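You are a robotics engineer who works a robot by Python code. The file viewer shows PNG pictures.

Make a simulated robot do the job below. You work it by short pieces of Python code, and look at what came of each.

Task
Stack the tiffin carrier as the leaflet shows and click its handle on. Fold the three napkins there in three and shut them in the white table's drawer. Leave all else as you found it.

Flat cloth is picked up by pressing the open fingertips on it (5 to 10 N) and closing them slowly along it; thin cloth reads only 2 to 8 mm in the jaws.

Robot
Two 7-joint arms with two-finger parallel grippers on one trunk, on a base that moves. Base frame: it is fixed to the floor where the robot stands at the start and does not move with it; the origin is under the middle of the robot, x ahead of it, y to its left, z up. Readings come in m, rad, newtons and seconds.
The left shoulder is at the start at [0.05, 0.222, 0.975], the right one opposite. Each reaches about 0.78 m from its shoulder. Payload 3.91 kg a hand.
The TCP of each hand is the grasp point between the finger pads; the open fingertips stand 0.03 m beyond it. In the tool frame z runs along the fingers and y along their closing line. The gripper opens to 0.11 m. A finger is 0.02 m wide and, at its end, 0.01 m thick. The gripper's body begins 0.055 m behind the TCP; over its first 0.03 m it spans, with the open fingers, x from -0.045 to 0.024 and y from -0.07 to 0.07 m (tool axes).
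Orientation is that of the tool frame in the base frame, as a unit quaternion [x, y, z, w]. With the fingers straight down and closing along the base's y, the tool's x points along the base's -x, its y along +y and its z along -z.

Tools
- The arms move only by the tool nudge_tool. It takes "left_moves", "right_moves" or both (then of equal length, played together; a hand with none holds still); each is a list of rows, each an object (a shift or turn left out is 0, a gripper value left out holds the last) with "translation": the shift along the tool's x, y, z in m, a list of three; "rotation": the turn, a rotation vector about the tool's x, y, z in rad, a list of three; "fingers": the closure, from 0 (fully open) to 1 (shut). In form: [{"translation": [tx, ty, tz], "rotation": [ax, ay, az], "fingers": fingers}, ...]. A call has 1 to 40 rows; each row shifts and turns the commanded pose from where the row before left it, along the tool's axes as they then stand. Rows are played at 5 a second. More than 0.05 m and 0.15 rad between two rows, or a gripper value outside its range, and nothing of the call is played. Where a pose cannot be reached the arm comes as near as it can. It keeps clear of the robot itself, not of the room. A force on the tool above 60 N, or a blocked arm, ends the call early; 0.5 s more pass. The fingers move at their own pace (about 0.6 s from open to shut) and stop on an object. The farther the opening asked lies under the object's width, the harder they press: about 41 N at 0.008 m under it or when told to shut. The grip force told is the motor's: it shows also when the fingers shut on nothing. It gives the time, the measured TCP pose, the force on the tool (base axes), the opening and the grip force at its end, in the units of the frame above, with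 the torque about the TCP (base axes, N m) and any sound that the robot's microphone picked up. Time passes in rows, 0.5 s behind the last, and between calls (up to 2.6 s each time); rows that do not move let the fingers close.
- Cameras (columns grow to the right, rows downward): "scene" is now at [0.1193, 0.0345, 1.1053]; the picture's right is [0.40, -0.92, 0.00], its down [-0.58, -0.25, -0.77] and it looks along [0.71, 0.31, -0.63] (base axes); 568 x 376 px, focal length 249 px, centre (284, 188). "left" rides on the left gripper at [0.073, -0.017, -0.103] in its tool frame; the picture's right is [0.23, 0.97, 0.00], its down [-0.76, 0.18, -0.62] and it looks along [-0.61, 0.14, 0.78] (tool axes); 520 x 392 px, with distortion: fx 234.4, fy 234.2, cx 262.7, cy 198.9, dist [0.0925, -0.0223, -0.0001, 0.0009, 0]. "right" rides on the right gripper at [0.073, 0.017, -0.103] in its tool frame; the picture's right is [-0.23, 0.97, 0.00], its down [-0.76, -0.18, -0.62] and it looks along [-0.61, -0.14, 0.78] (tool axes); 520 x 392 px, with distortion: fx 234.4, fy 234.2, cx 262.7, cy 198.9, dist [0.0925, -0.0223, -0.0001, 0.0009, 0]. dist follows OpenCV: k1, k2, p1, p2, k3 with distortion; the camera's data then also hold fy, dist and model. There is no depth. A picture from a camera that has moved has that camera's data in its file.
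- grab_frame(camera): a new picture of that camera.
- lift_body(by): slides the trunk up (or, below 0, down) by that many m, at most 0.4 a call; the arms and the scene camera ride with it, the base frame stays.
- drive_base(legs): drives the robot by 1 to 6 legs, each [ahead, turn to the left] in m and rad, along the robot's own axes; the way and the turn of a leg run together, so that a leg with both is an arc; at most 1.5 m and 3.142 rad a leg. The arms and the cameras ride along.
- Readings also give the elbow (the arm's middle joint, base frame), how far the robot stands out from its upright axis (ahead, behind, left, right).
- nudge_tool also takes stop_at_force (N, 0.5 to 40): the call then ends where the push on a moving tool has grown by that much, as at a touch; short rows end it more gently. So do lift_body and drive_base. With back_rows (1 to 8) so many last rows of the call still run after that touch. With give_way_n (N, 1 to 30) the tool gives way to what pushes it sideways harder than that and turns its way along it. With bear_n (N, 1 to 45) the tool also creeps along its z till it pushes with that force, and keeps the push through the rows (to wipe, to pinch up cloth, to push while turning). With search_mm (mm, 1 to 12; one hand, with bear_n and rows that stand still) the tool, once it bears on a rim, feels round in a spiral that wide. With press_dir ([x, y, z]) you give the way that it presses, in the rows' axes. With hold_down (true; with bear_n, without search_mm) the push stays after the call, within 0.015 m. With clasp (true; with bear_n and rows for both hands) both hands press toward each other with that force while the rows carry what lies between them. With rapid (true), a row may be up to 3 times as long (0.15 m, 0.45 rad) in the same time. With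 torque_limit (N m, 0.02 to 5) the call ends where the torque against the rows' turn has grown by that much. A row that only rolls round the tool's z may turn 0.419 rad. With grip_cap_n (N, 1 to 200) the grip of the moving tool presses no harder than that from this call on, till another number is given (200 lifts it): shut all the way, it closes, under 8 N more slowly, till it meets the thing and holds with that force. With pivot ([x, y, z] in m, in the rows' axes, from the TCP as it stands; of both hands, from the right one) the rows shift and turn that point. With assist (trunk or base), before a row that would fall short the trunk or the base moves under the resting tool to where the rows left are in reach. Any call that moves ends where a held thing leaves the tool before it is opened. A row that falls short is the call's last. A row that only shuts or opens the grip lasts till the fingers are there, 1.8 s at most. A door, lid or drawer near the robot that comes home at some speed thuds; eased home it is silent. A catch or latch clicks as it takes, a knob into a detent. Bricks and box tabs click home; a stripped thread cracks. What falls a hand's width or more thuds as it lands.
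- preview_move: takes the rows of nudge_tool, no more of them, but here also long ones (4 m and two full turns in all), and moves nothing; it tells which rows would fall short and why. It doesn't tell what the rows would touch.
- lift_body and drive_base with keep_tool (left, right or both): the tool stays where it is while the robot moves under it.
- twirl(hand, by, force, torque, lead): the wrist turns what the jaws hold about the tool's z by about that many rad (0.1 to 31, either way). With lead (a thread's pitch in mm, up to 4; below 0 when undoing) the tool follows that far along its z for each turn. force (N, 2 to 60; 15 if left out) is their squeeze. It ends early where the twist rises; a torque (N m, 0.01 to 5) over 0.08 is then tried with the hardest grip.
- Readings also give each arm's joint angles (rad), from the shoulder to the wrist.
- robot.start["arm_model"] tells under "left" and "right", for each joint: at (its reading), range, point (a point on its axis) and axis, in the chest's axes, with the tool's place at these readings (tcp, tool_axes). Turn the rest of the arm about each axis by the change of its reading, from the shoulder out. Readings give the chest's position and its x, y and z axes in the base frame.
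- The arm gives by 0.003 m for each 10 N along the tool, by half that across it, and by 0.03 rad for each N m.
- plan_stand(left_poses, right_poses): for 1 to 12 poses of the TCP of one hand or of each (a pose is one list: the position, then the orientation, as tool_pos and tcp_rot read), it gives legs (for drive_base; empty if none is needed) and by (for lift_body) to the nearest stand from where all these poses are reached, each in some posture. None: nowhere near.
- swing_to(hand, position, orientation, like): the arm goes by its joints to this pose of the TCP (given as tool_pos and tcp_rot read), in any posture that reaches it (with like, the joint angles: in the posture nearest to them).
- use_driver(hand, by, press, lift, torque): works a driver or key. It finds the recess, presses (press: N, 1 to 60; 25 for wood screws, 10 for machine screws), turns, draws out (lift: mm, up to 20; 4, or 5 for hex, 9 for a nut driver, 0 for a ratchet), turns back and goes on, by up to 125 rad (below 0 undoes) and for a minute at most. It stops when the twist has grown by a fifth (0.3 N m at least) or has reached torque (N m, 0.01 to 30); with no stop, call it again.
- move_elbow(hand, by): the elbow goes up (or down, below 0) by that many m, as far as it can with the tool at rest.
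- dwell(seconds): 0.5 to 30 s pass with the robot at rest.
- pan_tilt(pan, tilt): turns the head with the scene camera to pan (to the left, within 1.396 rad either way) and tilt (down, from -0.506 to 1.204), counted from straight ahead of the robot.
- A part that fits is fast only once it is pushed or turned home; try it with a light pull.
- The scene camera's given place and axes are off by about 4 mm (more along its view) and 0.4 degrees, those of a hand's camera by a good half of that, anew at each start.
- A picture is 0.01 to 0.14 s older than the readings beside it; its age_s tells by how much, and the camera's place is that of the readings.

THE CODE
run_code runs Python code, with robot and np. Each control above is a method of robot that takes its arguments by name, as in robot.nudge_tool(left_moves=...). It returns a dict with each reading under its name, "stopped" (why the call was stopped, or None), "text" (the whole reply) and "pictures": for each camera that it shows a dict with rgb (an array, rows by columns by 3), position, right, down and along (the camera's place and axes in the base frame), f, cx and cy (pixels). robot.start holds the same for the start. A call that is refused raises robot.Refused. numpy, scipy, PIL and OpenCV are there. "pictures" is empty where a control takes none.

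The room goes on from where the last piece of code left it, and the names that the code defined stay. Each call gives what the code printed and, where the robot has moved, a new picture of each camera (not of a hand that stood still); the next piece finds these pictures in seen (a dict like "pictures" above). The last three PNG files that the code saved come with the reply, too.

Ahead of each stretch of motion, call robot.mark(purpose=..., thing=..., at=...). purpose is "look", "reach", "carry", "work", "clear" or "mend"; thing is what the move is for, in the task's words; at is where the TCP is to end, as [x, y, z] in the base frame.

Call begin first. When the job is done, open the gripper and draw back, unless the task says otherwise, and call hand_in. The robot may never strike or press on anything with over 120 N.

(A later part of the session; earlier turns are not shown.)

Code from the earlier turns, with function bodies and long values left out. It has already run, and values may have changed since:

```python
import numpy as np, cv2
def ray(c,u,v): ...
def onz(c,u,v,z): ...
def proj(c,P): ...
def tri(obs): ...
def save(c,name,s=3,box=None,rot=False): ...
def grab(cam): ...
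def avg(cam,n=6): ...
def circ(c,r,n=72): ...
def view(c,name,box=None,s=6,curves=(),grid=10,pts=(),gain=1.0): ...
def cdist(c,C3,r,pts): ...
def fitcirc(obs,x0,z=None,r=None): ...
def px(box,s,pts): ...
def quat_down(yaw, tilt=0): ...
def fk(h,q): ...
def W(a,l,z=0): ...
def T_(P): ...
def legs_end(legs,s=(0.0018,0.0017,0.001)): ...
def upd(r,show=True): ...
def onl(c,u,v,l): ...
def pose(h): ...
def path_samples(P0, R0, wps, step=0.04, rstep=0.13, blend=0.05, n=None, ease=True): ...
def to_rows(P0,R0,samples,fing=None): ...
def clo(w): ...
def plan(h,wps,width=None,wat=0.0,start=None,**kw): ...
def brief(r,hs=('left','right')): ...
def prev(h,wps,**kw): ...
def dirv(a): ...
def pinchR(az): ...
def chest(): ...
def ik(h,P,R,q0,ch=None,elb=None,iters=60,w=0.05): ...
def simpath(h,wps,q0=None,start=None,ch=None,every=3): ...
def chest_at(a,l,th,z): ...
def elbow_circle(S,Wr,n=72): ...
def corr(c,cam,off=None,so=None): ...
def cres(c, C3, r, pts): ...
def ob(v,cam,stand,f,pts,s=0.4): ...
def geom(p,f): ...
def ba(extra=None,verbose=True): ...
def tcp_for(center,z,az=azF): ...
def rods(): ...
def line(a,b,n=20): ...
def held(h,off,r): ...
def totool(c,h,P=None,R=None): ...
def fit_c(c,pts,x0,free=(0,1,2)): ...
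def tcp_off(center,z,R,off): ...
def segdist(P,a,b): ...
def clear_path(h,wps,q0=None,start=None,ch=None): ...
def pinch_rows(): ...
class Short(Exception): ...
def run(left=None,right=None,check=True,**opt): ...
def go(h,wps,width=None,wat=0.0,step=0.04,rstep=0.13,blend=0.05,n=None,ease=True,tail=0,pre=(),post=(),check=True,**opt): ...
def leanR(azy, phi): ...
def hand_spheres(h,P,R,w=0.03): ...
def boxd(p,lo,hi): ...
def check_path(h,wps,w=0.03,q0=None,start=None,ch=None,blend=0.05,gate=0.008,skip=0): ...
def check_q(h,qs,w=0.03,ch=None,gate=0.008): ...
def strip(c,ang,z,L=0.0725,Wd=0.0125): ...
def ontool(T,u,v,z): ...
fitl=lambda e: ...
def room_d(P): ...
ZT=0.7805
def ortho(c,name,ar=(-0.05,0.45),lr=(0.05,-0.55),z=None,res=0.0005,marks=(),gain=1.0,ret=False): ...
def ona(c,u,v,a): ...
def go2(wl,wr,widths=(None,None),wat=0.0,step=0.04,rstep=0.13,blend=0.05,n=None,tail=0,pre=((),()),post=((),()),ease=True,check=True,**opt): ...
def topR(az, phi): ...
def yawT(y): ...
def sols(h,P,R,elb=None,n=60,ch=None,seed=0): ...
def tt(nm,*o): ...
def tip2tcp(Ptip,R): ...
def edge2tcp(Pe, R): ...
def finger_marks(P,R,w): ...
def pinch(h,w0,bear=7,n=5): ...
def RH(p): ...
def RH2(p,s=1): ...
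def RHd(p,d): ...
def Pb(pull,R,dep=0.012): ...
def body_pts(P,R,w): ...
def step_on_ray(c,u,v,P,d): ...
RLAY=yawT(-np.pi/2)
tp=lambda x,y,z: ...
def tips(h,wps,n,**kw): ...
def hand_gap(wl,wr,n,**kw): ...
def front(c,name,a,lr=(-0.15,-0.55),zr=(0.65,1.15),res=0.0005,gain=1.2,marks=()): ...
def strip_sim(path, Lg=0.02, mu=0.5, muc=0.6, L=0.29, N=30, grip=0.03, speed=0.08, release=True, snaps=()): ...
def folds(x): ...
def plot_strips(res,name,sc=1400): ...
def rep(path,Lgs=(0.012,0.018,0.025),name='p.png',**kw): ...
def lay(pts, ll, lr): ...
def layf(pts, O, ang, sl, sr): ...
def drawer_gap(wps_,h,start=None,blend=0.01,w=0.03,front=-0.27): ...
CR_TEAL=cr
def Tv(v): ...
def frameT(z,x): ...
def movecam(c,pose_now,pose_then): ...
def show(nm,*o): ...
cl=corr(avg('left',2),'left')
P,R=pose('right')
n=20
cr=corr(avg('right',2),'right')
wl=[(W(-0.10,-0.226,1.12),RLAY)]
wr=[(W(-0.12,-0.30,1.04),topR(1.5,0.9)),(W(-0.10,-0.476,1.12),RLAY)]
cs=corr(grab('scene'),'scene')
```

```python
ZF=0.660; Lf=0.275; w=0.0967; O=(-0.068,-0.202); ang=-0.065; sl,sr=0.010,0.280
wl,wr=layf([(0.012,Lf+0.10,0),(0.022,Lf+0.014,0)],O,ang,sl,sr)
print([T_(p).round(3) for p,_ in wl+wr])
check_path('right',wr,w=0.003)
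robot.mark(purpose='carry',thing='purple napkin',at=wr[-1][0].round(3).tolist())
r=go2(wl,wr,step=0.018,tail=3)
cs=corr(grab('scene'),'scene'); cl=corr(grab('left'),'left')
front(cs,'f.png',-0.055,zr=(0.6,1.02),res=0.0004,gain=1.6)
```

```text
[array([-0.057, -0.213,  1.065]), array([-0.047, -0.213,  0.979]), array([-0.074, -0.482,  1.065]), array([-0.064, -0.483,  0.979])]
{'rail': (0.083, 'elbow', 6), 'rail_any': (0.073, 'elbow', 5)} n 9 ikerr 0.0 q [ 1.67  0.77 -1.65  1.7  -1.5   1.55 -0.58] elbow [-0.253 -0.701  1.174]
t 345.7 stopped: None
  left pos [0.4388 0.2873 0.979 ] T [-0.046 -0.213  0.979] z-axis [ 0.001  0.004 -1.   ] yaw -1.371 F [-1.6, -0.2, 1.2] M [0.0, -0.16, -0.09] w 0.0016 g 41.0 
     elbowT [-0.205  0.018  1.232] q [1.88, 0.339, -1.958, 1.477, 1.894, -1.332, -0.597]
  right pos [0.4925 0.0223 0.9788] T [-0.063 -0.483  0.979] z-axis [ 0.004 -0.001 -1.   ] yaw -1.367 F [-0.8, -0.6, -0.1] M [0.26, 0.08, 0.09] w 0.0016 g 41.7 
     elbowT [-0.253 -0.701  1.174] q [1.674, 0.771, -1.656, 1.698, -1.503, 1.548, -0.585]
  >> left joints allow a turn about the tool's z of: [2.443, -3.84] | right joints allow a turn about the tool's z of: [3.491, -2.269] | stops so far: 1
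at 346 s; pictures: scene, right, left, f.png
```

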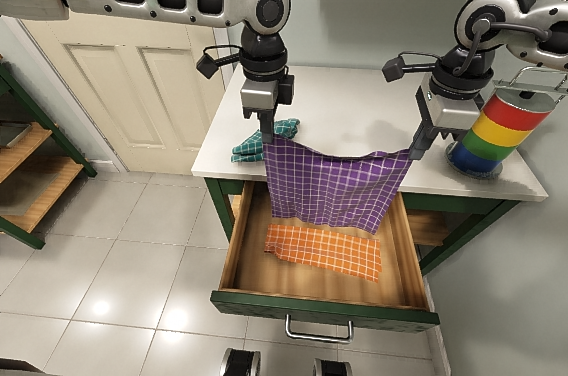

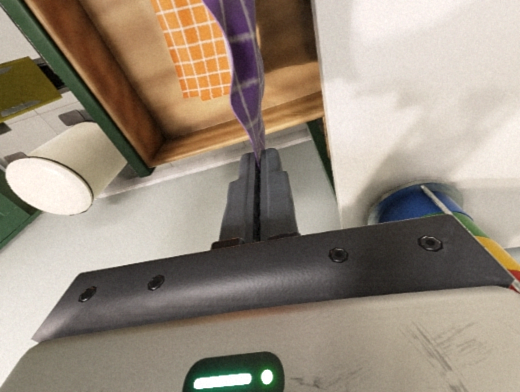

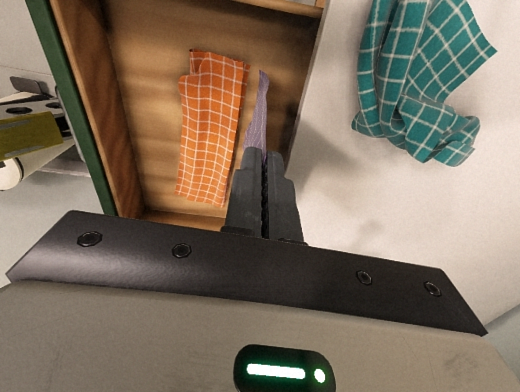

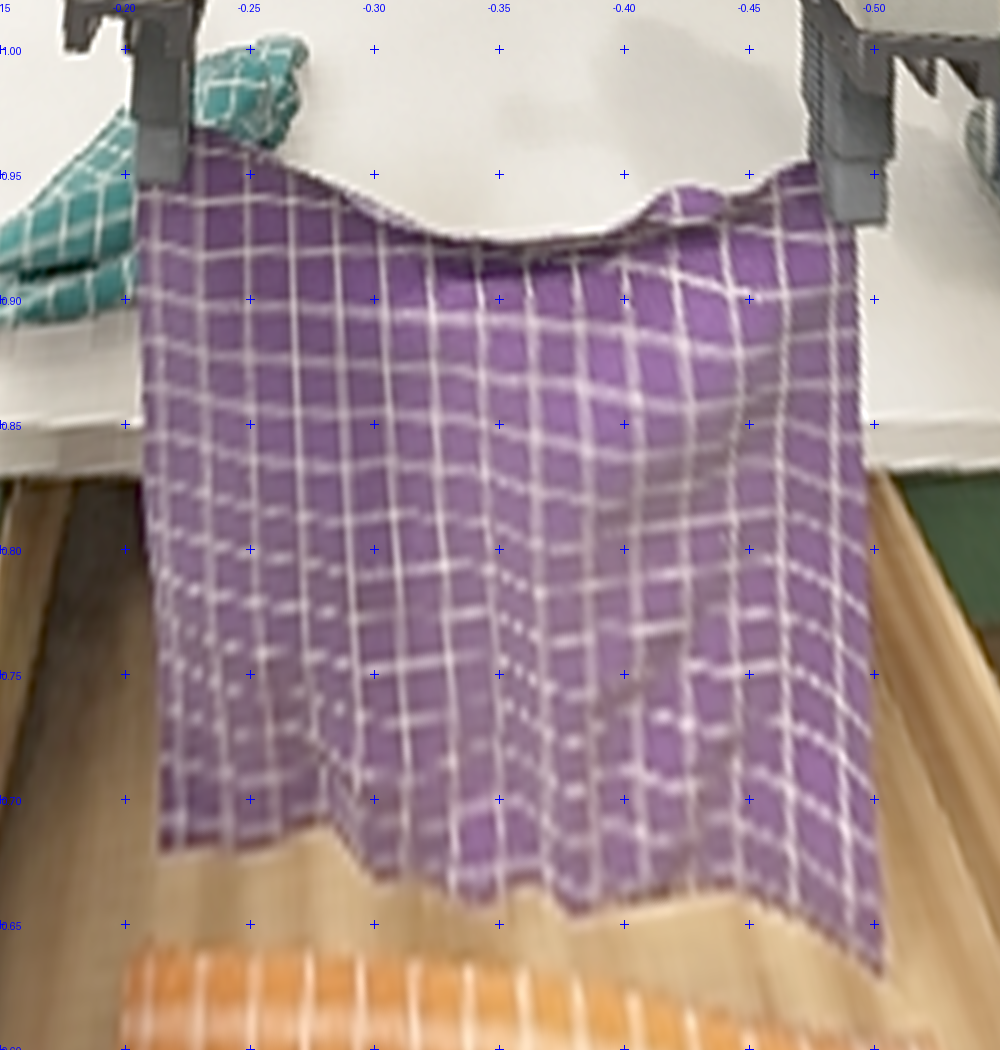

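```python
q_=proj(cs,W(-0.055,-0.214,0.679))[0]; tt('hemL',(cs,*q_),(cl,262,70))
wl,wr=layf([(-0.012,Lf+0.0,0),(-0.045,Lf-0.018,0),(-0.062,Lf-0.042,0)],O,ang,sl,sr)
robot.mark(purpose='work',thing='purple napkin',at=wr[-1][0].round(3).tolist())
r=go2(wl,wr,step=0.014,blend=0.02,tail=1)
cs=corr(avg('scene',2),'scene'); cl=corr(avg('left',2),'left'); cr=corr(avg('right',2),'right')
view(cs,'s.png',(240,150,420,300),s=5.5,grid=10,gain=1.5)
ortho(cl,'a.png',(-0.22,0.0),(-0.16,-0.42),z=0.668,res=0.0003,gain=1.4)
ortho(cr,'b.png',(-0.22,0.0),(-0.30,-0.56),z=0.668,res=0.0003,gain=1.6)
```

```text
hemL [-0.0478 -0.2135  0.668 ] [[0.3, -0.1], [-0.2, -0.6]]
t 348.1 stopped: None
  left pos [0.3547 0.2704 0.9235] T [-0.131 -0.207  0.924] z-axis [-0.002 -0.009 -1.   ] yaw -1.375 F [-1.1, -1.3, 0.1] M [0.13, -0.26, 0.03] w 0.0016 g 41.4 
     elbowT [-0.213  0.048  1.222] q [1.862, 0.442, -2.04, 1.871, 1.744, -1.169, -0.314]
  right pos [0.4084 0.0057 0.9232] T [-0.149 -0.477  0.923] z-axis [ 0.004 -0.001 -1.   ] yaw -1.368 F [-1.2, -0.1, -0.1] M [0.04, -0.08, 0.04] w 0.0016 g 40.8 
     elbowT [-0.281 -0.73   1.155] q [1.607, 0.911, -1.749, 2.068, -1.625, 1.429, -0.346]
  >> left joints allow a turn about the tool's z of: [2.618, -3.491] | right joints allow a turn about the tool's z of: [3.316, -2.618] | stops so far: 1
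at 348 s; pictures: scene, right, left, s.png, a.png, b.png
```

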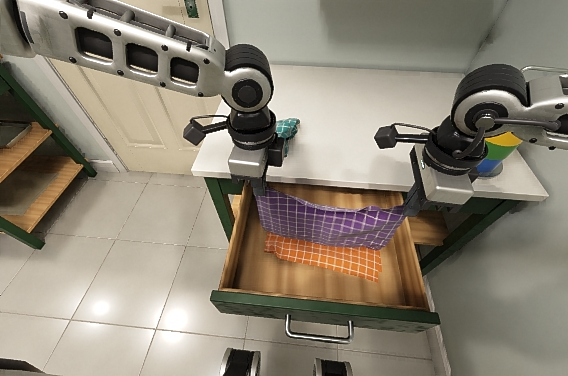

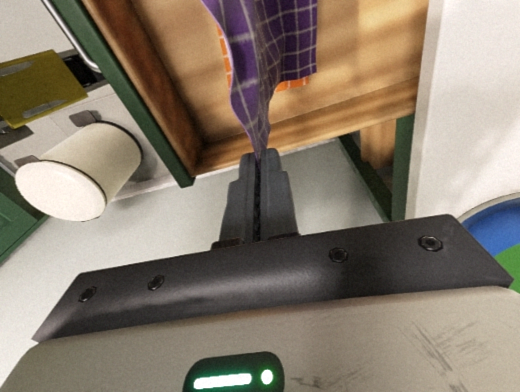

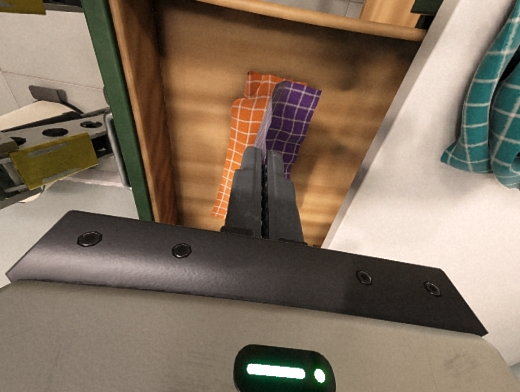

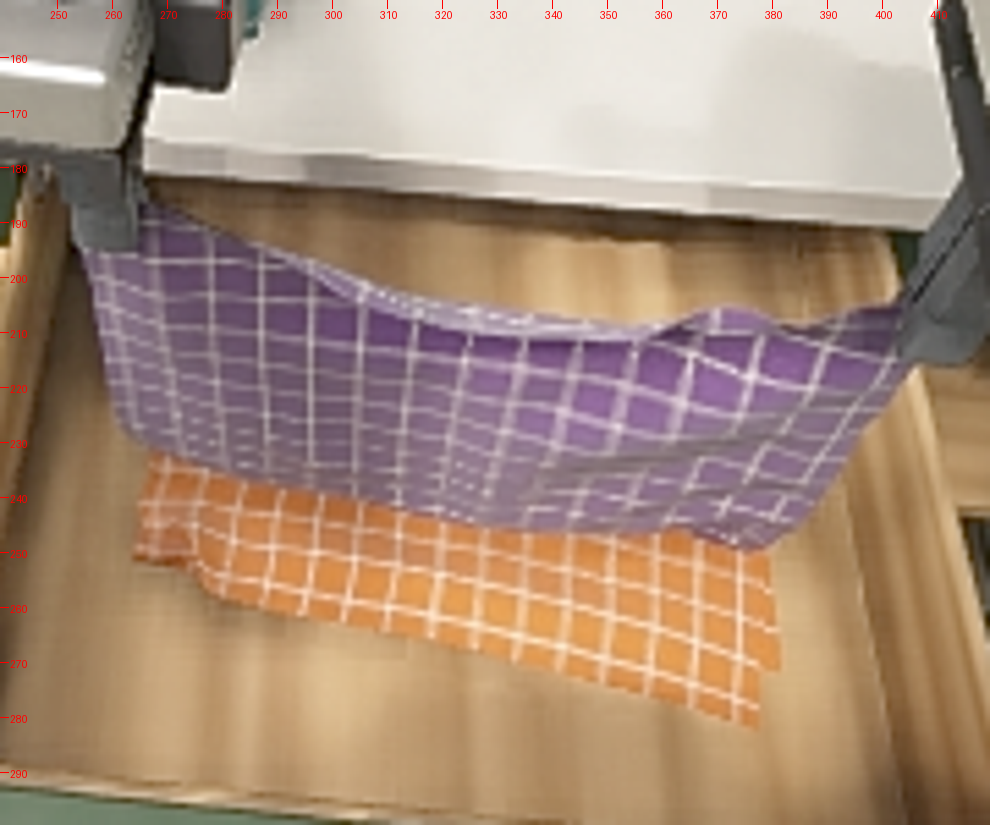

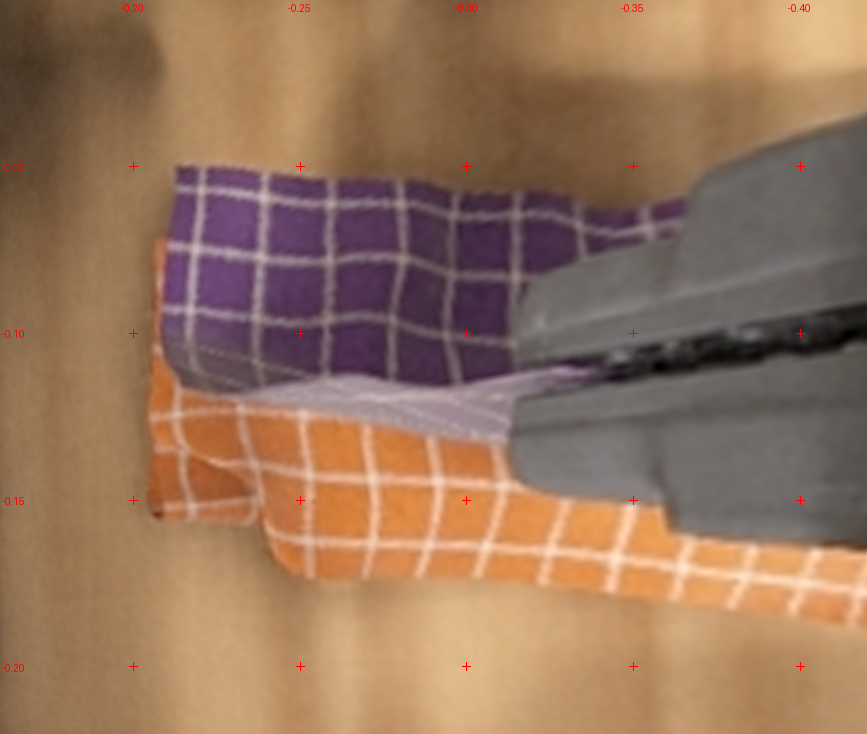

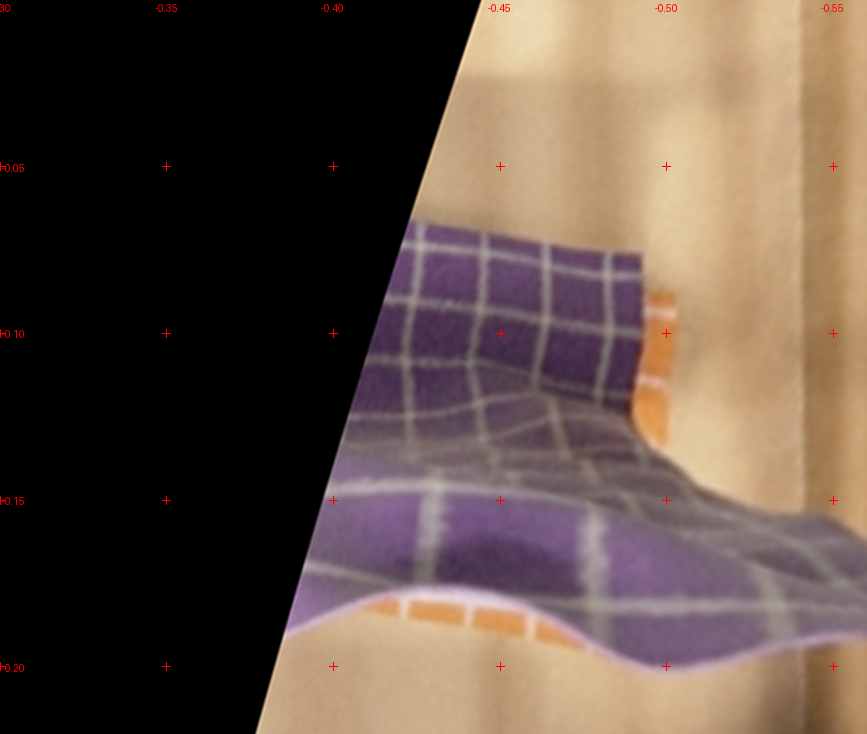

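```python
ZF=0.0; O=(-0.050,-0.213); ang=-0.09; sl,sr=0.004,0.275
wl,wr=layf([(-0.095,0.857,0),(-0.04,0.825,0),(0.003,0.760,0)],O,ang,sl,sr)
print([T_(p).round(3) for p,_ in wl+wr]); print(drawer_gap(wl,'left',w=0.003),drawer_gap(wr,'right',w=0.003))
robot.mark(purpose='work',thing='purple napkin',at=wr[-1][0].round(3).tolist())
n1=4; n2=9
rl=plan('left',wl[:1],n=n1)+[{}]+plan('left',wl[1:],start=wl[0],n=n2,blend=0.02)+[{}]
rr=plan('right',wr[:1],n=n1)+[{}]+plan('right',wr[1:],start=wr[0],n=n2,blend=0.02)+[{}]
r=run(left=rl,right=rr)
cs=corr(avg('scene',2),'scene'); cl=corr(avg('left',2),'left'); cr=corr(avg('right',2),'right')
view(cs,'s.png',(240,150,420,300),s=5.5,grid=10,gain=1.5)
ortho(cl,'a.png',(-0.22,0.0),(-0.16,-0.42),z=0.677,res=0.0003,gain=1.4)
ortho(cr,'b.png',(-0.22,0.0),(-0.30,-0.56),z=0.677,res=0.0003,gain=1.6)
```

```text
[array([-0.145, -0.208,  0.887]), array([-0.09 , -0.213,  0.855]), array([-0.047, -0.217,  0.79 ]), array([-0.169, -0.478,  0.887]), array([-0.115, -0.483,  0.855]), array([-0.072, -0.487,  0.79 ])]
(0.0334, 'top', 37, 38) (0.0572, 'top', 37, 38)
t 351.8 stopped: None
  left pos [0.4384 0.2833 0.7898] T [-0.047 -0.217  0.79 ] z-axis [ 0.002  0.006 -1.   ] yaw -1.392 F [-2.9, -0.1, 1.2] M [0.16, -0.58, -0.04] w 0.0016 g 40.7 
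     elbowT [-0.188 -0.012  1.127] q [1.522, 0.229, -2.11, 1.302, 1.674, -1.03, -0.6]
  right pos [0.4856 0.0162 0.7894] T [-0.071 -0.487  0.789] z-axis [-0.     0.006 -1.   ] yaw -1.398 F [-0.3, -1.4, 0.2] M [0.33, -0.12, -0.01] w 0.0016 g 41.1 
     elbowT [-0.247 -0.686  1.095] q [1.356, 0.707, -1.836, 1.567, -1.744, 1.166, -0.559]
  >> left joints allow a turn about the tool's z of: [2.269, -3.665] | right joints allow a turn about the tool's z of: [3.665, -2.443] | stops so far: 1
at 352 s; pictures: scene, right, left, s.png, a.png, b.png
```

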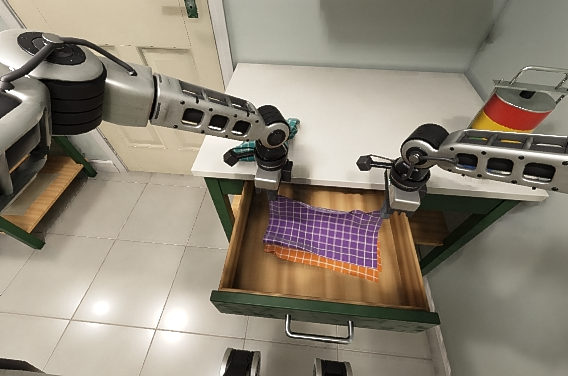

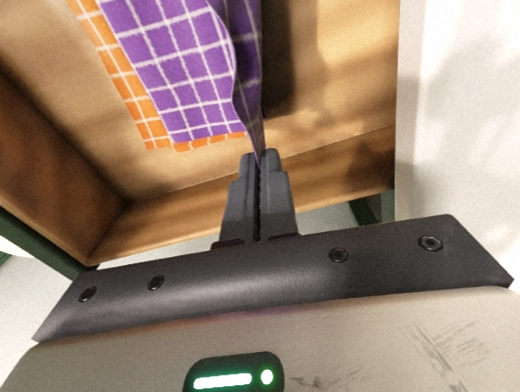

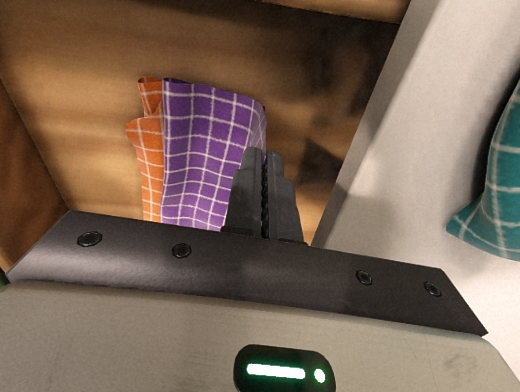

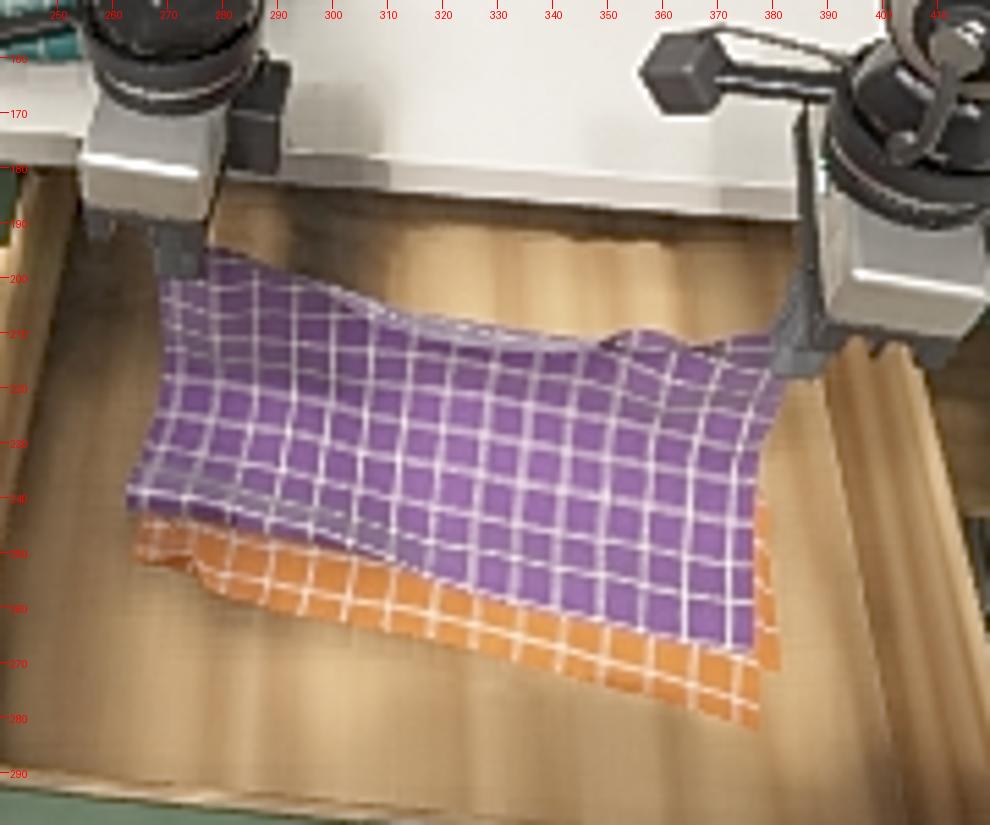

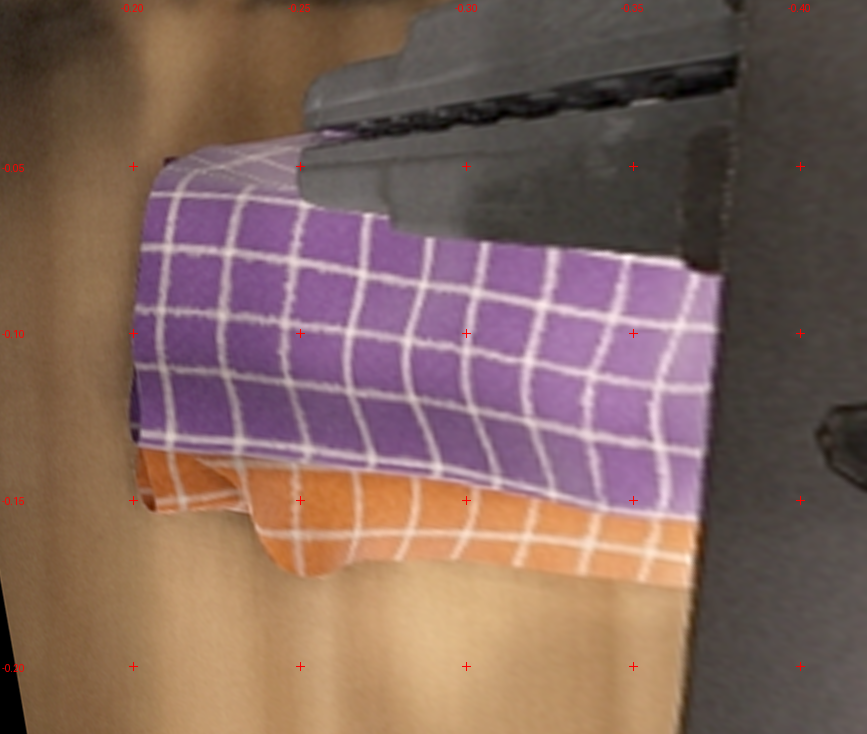

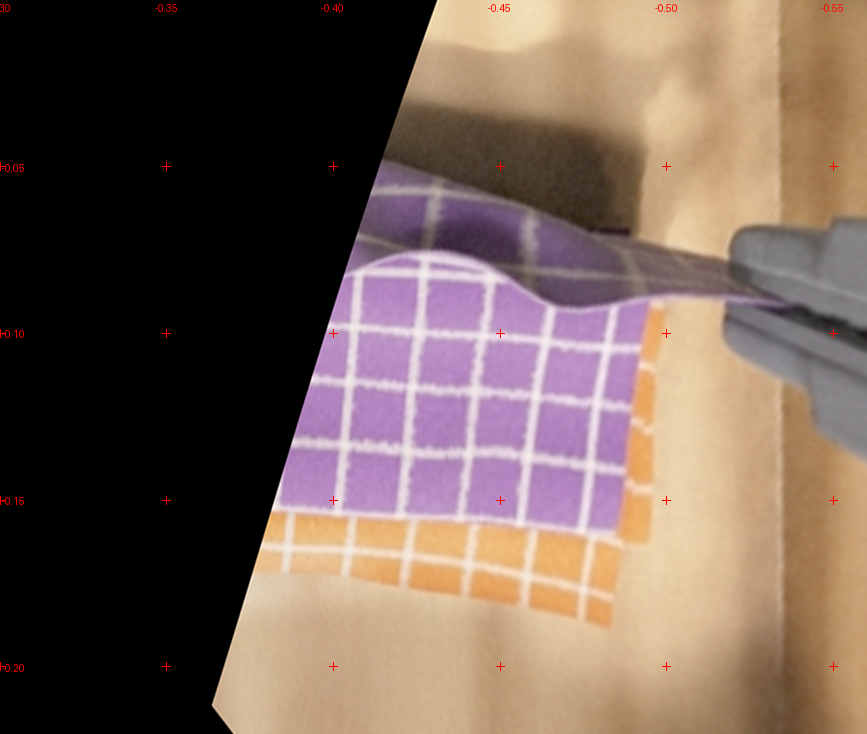

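```python
O=(-0.048,-0.211)
wl,wr=layf([(-0.04,0.732,0.2),(-0.081,0.696,0.42)],O,ang,sl,sr)
print([T_(p).round(3) for p,_ in wl+wr]); gl,gr=drawer_gap(wl,'left',w=0.003),drawer_gap(wr,'right',w=0.003); print(gl,gr)
assert min(gl[0],gr[0])>0.008
robot.mark(purpose='work',thing='purple napkin',at=wr[-1][0].round(3).tolist())
r=go2(wl,wr,n=9,blend=0.02,tail=1)
cs=corr(avg('scene',2),'scene'); cl=corr(avg('left',2),'left'); cr=corr(avg('right',2),'right')
view(cs,'s.png',(240,180,420,300),s=5.5,grid=10,gain=1.5)
ortho(cl,'a.png',(-0.22,0.0),(-0.16,-0.42),z=0.68,res=0.0003,gain=1.4)
ortho(cr,'b.png',(-0.22,0.0),(-0.30,-0.56),z=0.68,res=0.0003,gain=1.6)
```

```text
[array([-0.094, -0.211,  0.761]), array([-0.141, -0.207,  0.723]), array([-0.118, -0.481,  0.761]), array([-0.166, -0.477,  0.723])]
(0.0348, 'top', 0, 25) (0.0156, 'fw', 24, 25)
t 354.2 stopped: None
  left pos [0.345  0.2684 0.7238] T [-0.141 -0.207  0.724] z-axis [ 0.404  0.067 -0.912] yaw -1.395 F [0.4, -0.6, 0.4] M [0.14, 0.0, -0.06] w 0.0016 g 41.4 
     elbowT [-0.208  0.031  1.072] q [1.332, 0.37, -2.225, 1.827, 0.585, -1.019, 0.311]
  right pos [0.3915 0.002  0.7244] T [-0.166 -0.476  0.724] z-axis [ 0.4    0.068 -0.914] yaw -1.4 F [-0.9, -0.8, 0.2] M [0.22, 0.03, 0.08] w 0.0016 g 41.3 
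     elbowT [-0.291 -0.713  1.044] q [1.089, 0.822, -1.977, 2.005, -2.733, 1.114, 0.175]
  >> left joints allow a turn about the tool's z of: [3.665, -4.014] | right joints allow a turn about the tool's z of: [3.316, -3.665] | stops so far: 1
at 354 s; pictures: scene, right, left, s.png, a.png, b.png
```

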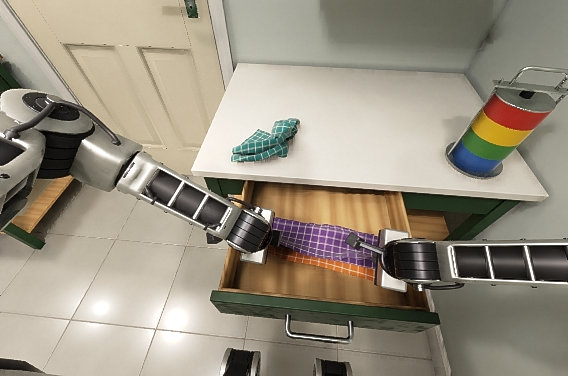

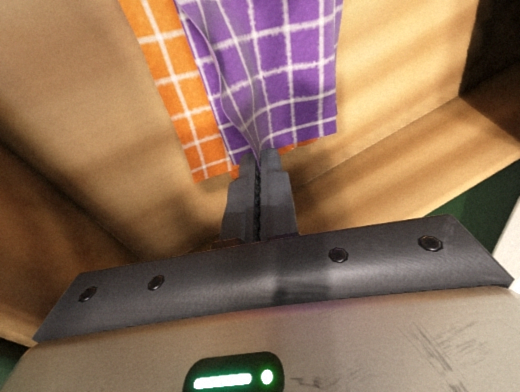

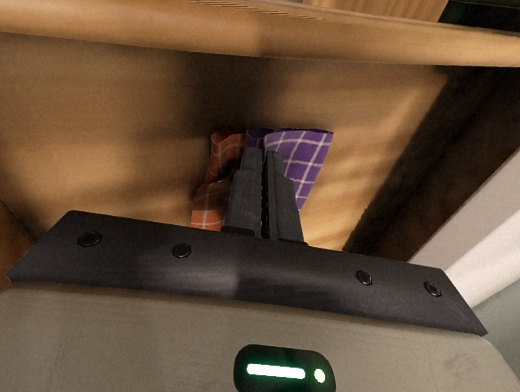

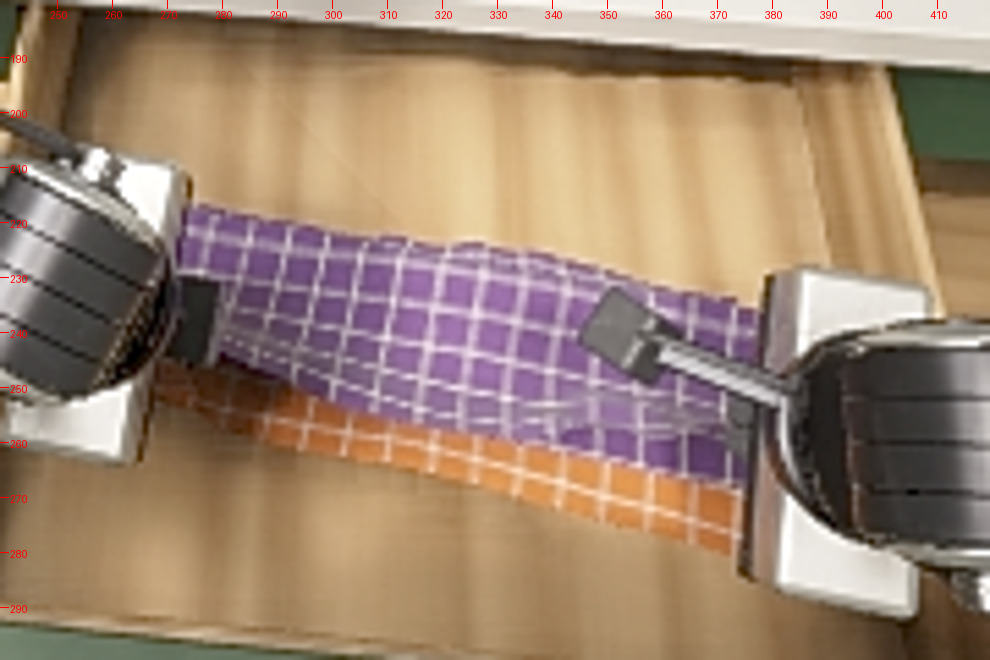

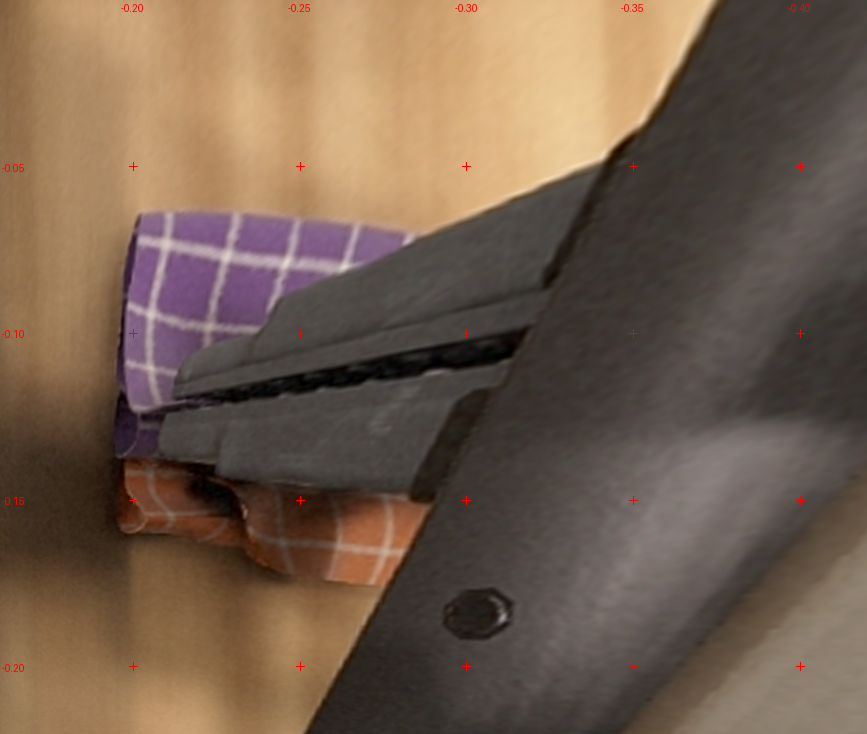

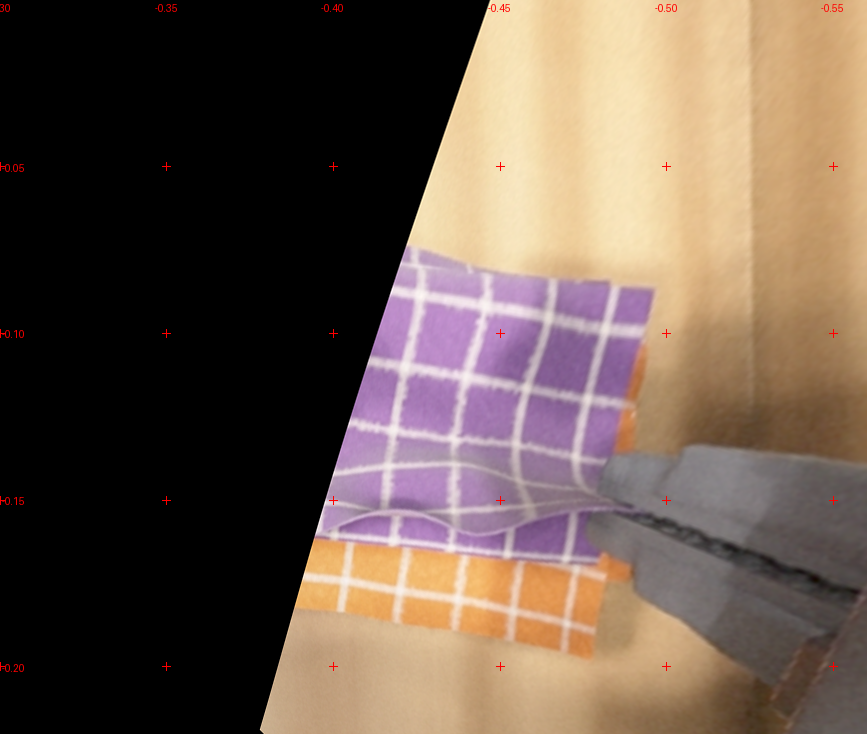

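```python
wl,wr=layf([(-0.085,0.70,0.3),(-0.097,0.71,0.16),(-0.106,0.726,0.08),(-0.09,0.83,0.05)],O,ang,sl,sr)
gl,gr=drawer_gap(wl,'left'),drawer_gap(wr,'right'); print(gl,gr); assert min(gl[0],gr[0])>0.008
robot.mark(purpose='clear',thing='purple napkin',at=wr[-1][0].round(3).tolist())
op=[{'fingers':clo(0.02)},{}]
r=go2(wl,wr,step=0.017,rstep=0.1,blend=0.01,pre=(op,op),tail=1)
cs=corr(avg('scene',3),'scene'); cl=corr(avg('left',4),'left'); cr=corr(avg('right',3),'right')
view(cs,'s.png',(240,180,420,300),s=5.5,grid=10,gain=1.5)
ortho(cl,'a.png',(-0.22,0.0),(-0.16,-0.42),z=0.678,res=0.0003,gain=1.4)
ortho(cr,'b.png',(-0.22,0.0),(-0.30,-0.56),z=0.678,res=0.0003,gain=1.6)
```

```text
(0.0363, 'lw', 0, 31) (0.0178, 'fw', 0, 31)
t 357.4 stopped: None
  left pos [0.3466 0.2689 0.86  ] T [-0.139 -0.207  0.86 ] z-axis [ 0.047  0.013 -0.999] yaw -1.398 F [-1.6, 0.4, -0.8] M [-0.2, -0.39, -0.13] w 0.0199 g 0.0 
     elbowT [-0.206  0.053  1.161] q [1.637, 0.461, -1.993, 1.892, 1.449, -1.173, -0.215]
  right pos [0.3941 0.0018 0.8597] T [-0.164 -0.477  0.86 ] z-axis [ 0.045  0.007 -0.999] yaw -1.391 F [-1.2, -0.9, -0.3] M [0.2, -0.09, -0.03] w 0.0195 g 0.0 
     elbowT [-0.282 -0.731  1.13 ] q [1.491, 0.911, -1.85, 2.105, -1.84, 1.293, -0.241]
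  >> left joints allow a turn about the tool's z of: [2.793, -3.316] | right joints allow a turn about the tool's z of: [3.316, -2.793] | stops so far: 1
at 357 s; pictures: scene, right, left, s.png, a.png, b.png
```

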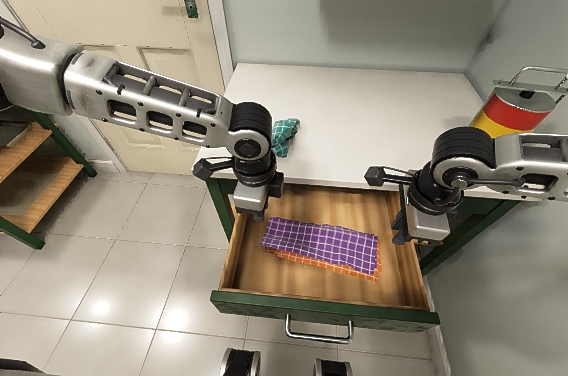

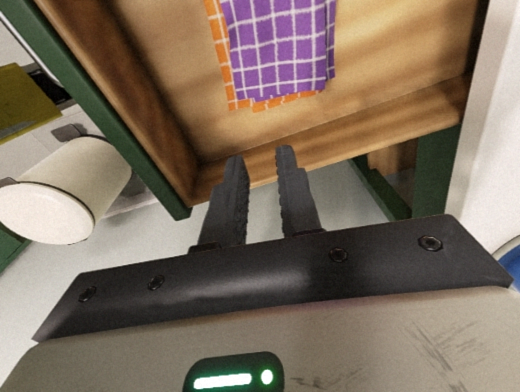

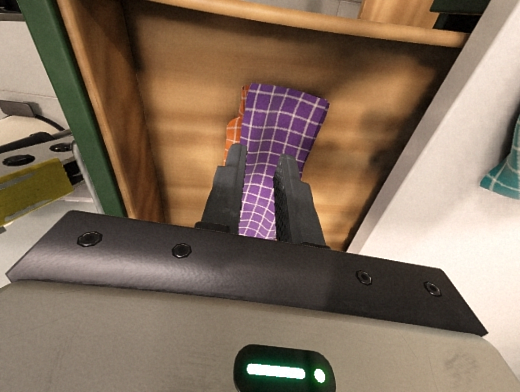

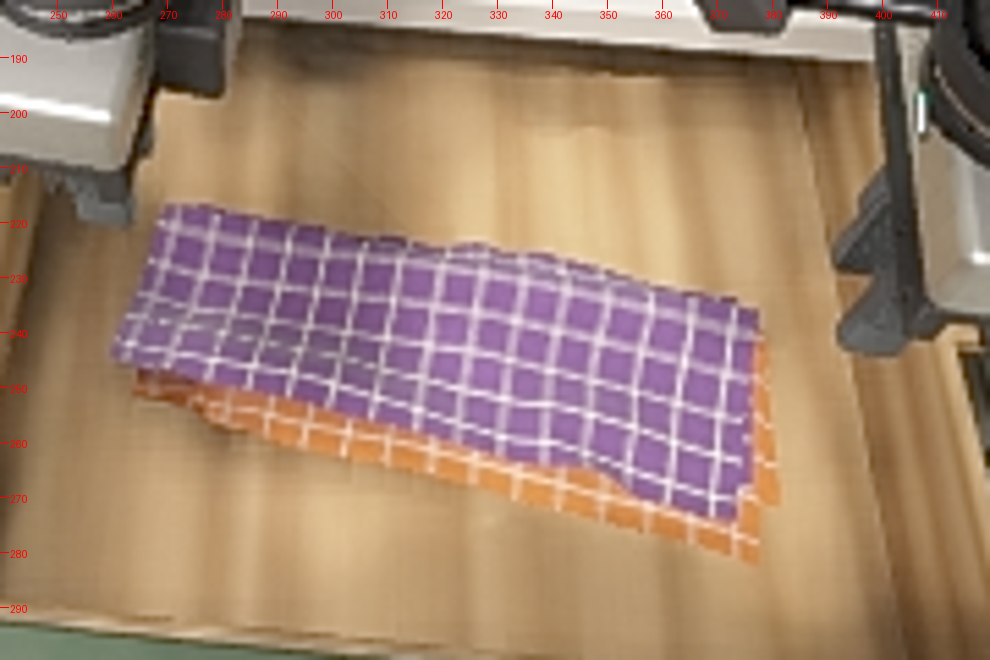

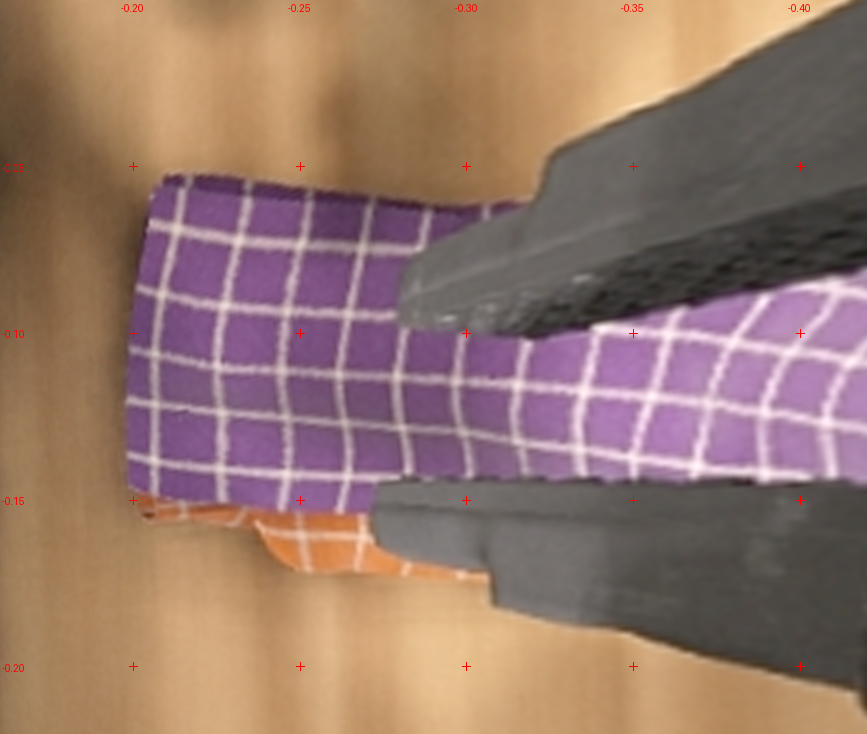

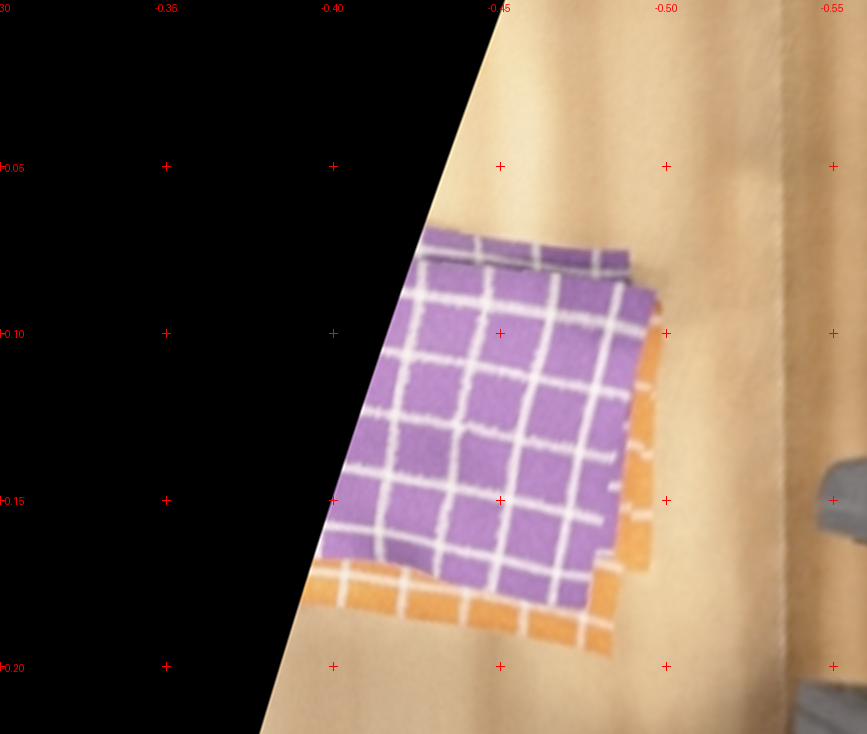

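```python
ortho(CR_TEAL,'o.png',(0.02,0.28),(-0.05,-0.31),z=ZT+0.008,res=0.0003,gain=1.5)
RLW=topR(np.pi/2,-1.35)
wl=[(W(-0.15,-0.15,0.93),topR(np.pi/2,-0.6)),(W(-0.15,-0.09,1.02),RLW)]
RP=topR(0.3,0.65)
wr=[(W(-0.08,-0.40,0.92),topR(0.9,0.35)),(W(0.075,-0.235,0.90),RP)]
simpath('left',wl,every=100); q=check_path('right',wr,w=0.05)
n=max(len(plan('left',wl)),len(plan('right',wr)))
print(n,hand_gap(wl,wr,n).min(),robot.preview_move(left_moves=plan('left',wl,n=n),right_moves=plan('right',wr,n=n))['text'])
```

```text
[-0.14  -0.202  0.866] elb [-0.212  0.068  1.161] [ 1.64  0.51 -1.98  1.92  1.46 -1.14 -0.24] 0.0
[-0.15 -0.09  1.02] elb [-0.402  0.223  1.121] [ 1.17  1.35 -1.41  1.88  2.84 -1.01 -1.67] 0.0019
{'rail': (0.057, 'elbow', 0), 'rail_any': (0.048, 'elbow', 0)} n 20 ikerr 0.0 q [ 1.39  0.08 -1.63  1.14 -2.24  1.    0.98] elbow [-0.186 -0.511  1.096]
12 0.11917339724896872 every row is in reach
at 357 s; pictures: scene, o.png
```

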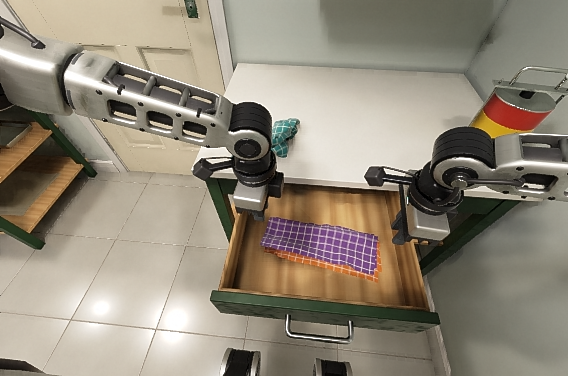

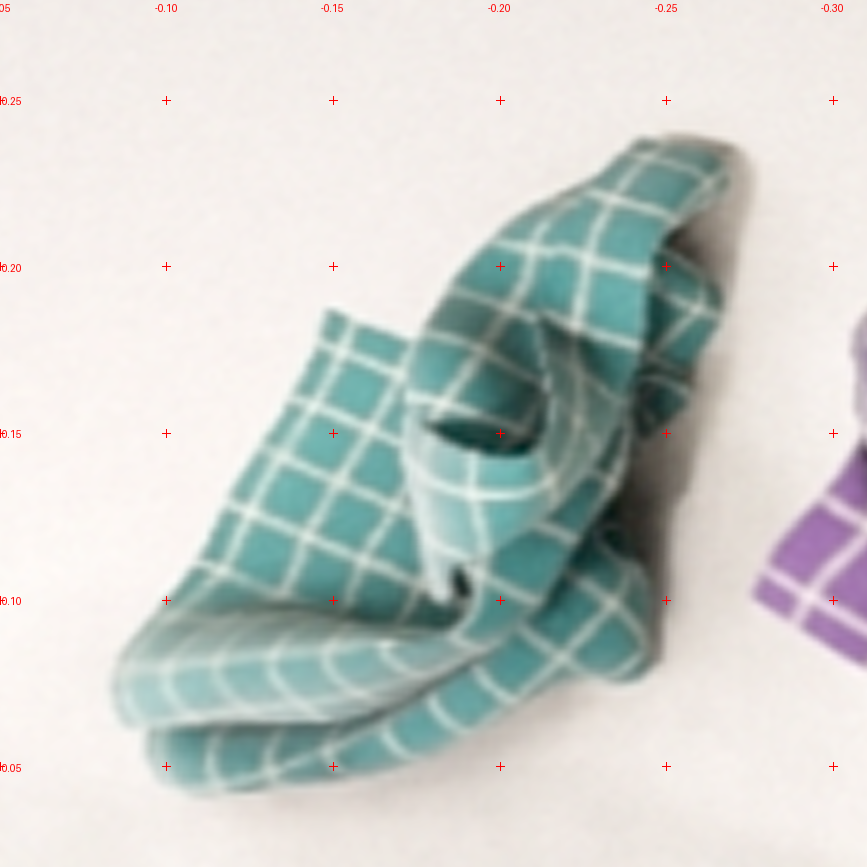

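```python
wl=[(W(-0.15,-0.16,0.93),topR(np.pi/2,-0.6)),(W(-0.13,-0.11,1.02),RLW)]
RP=topR(0.3,0.6)
wr=[(W(-0.08,-0.40,0.93),topR(0.9,0.35)),(W(0.095,-0.225,0.92),RP)]
check_path('right',wr,w=0.05); g=hand_gap(wl,wr,14); print(g.min()); assert g.min()>0.06
robot.mark(purpose='reach',thing='teal napkin',at=W(0.14,-0.21,0.83).round(3).tolist())
r=go2(wl,wr,widths=(0.03,0.035),n=14)
cs=corr(avg('scene',4),'scene'); cr=corr(avg('right',6),'right')
view(cr,'r.png',(130,0,380,200),s=4.4,grid=10,gain=1.6)
view(CR_TEAL,'r0.png',(90,85,205,215),s=8,grid=10,gain=1.5)
```

```text
{'rail': (0.057, 'elbow', 0), 'rail_any': (0.048, 'elbow', 0)} n 21 ikerr 0.0 q [ 1.44 -0.02 -1.63  0.95 -2.07  1.01  0.82] elbow [-0.185 -0.482  1.112]
0.10820567326033781
t 361.4 stopped: None
  left pos [0.3305 0.3643 1.0193] T [-0.13  -0.111  1.019] z-axis [ 0.258 -0.94  -0.221] yaw -1.302 F [-1.6, 0.8, 0.9] M [-0.13, -0.07, -0.01] w 0.0296 g 0.1 
     elbowT [-0.378  0.214  1.115] q [1.192, 1.26, -1.422, 1.838, 2.822, -0.965, -1.628]
  right pos [0.5776 0.3125 0.9204] T [ 0.095 -0.225  0.92 ] z-axis [ 0.48   0.306 -0.822] yaw -2.576 F [-0.3, -0.4, -0.8] M [0.05, 0.19, 0.19] w 0.0347 g 0.0 
     elbowT [-0.185 -0.483  1.111] q [1.431, -0.014, -1.611, 0.951, -2.096, 1.007, 0.826]
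  >> left joints allow a turn about the tool's z of: [1.92, -4.538] | right joints allow a turn about the tool's z of: [2.443, -3.84] | stops so far: 1
at 361 s; pictures: scene, right, left, r.png, r0.png
```

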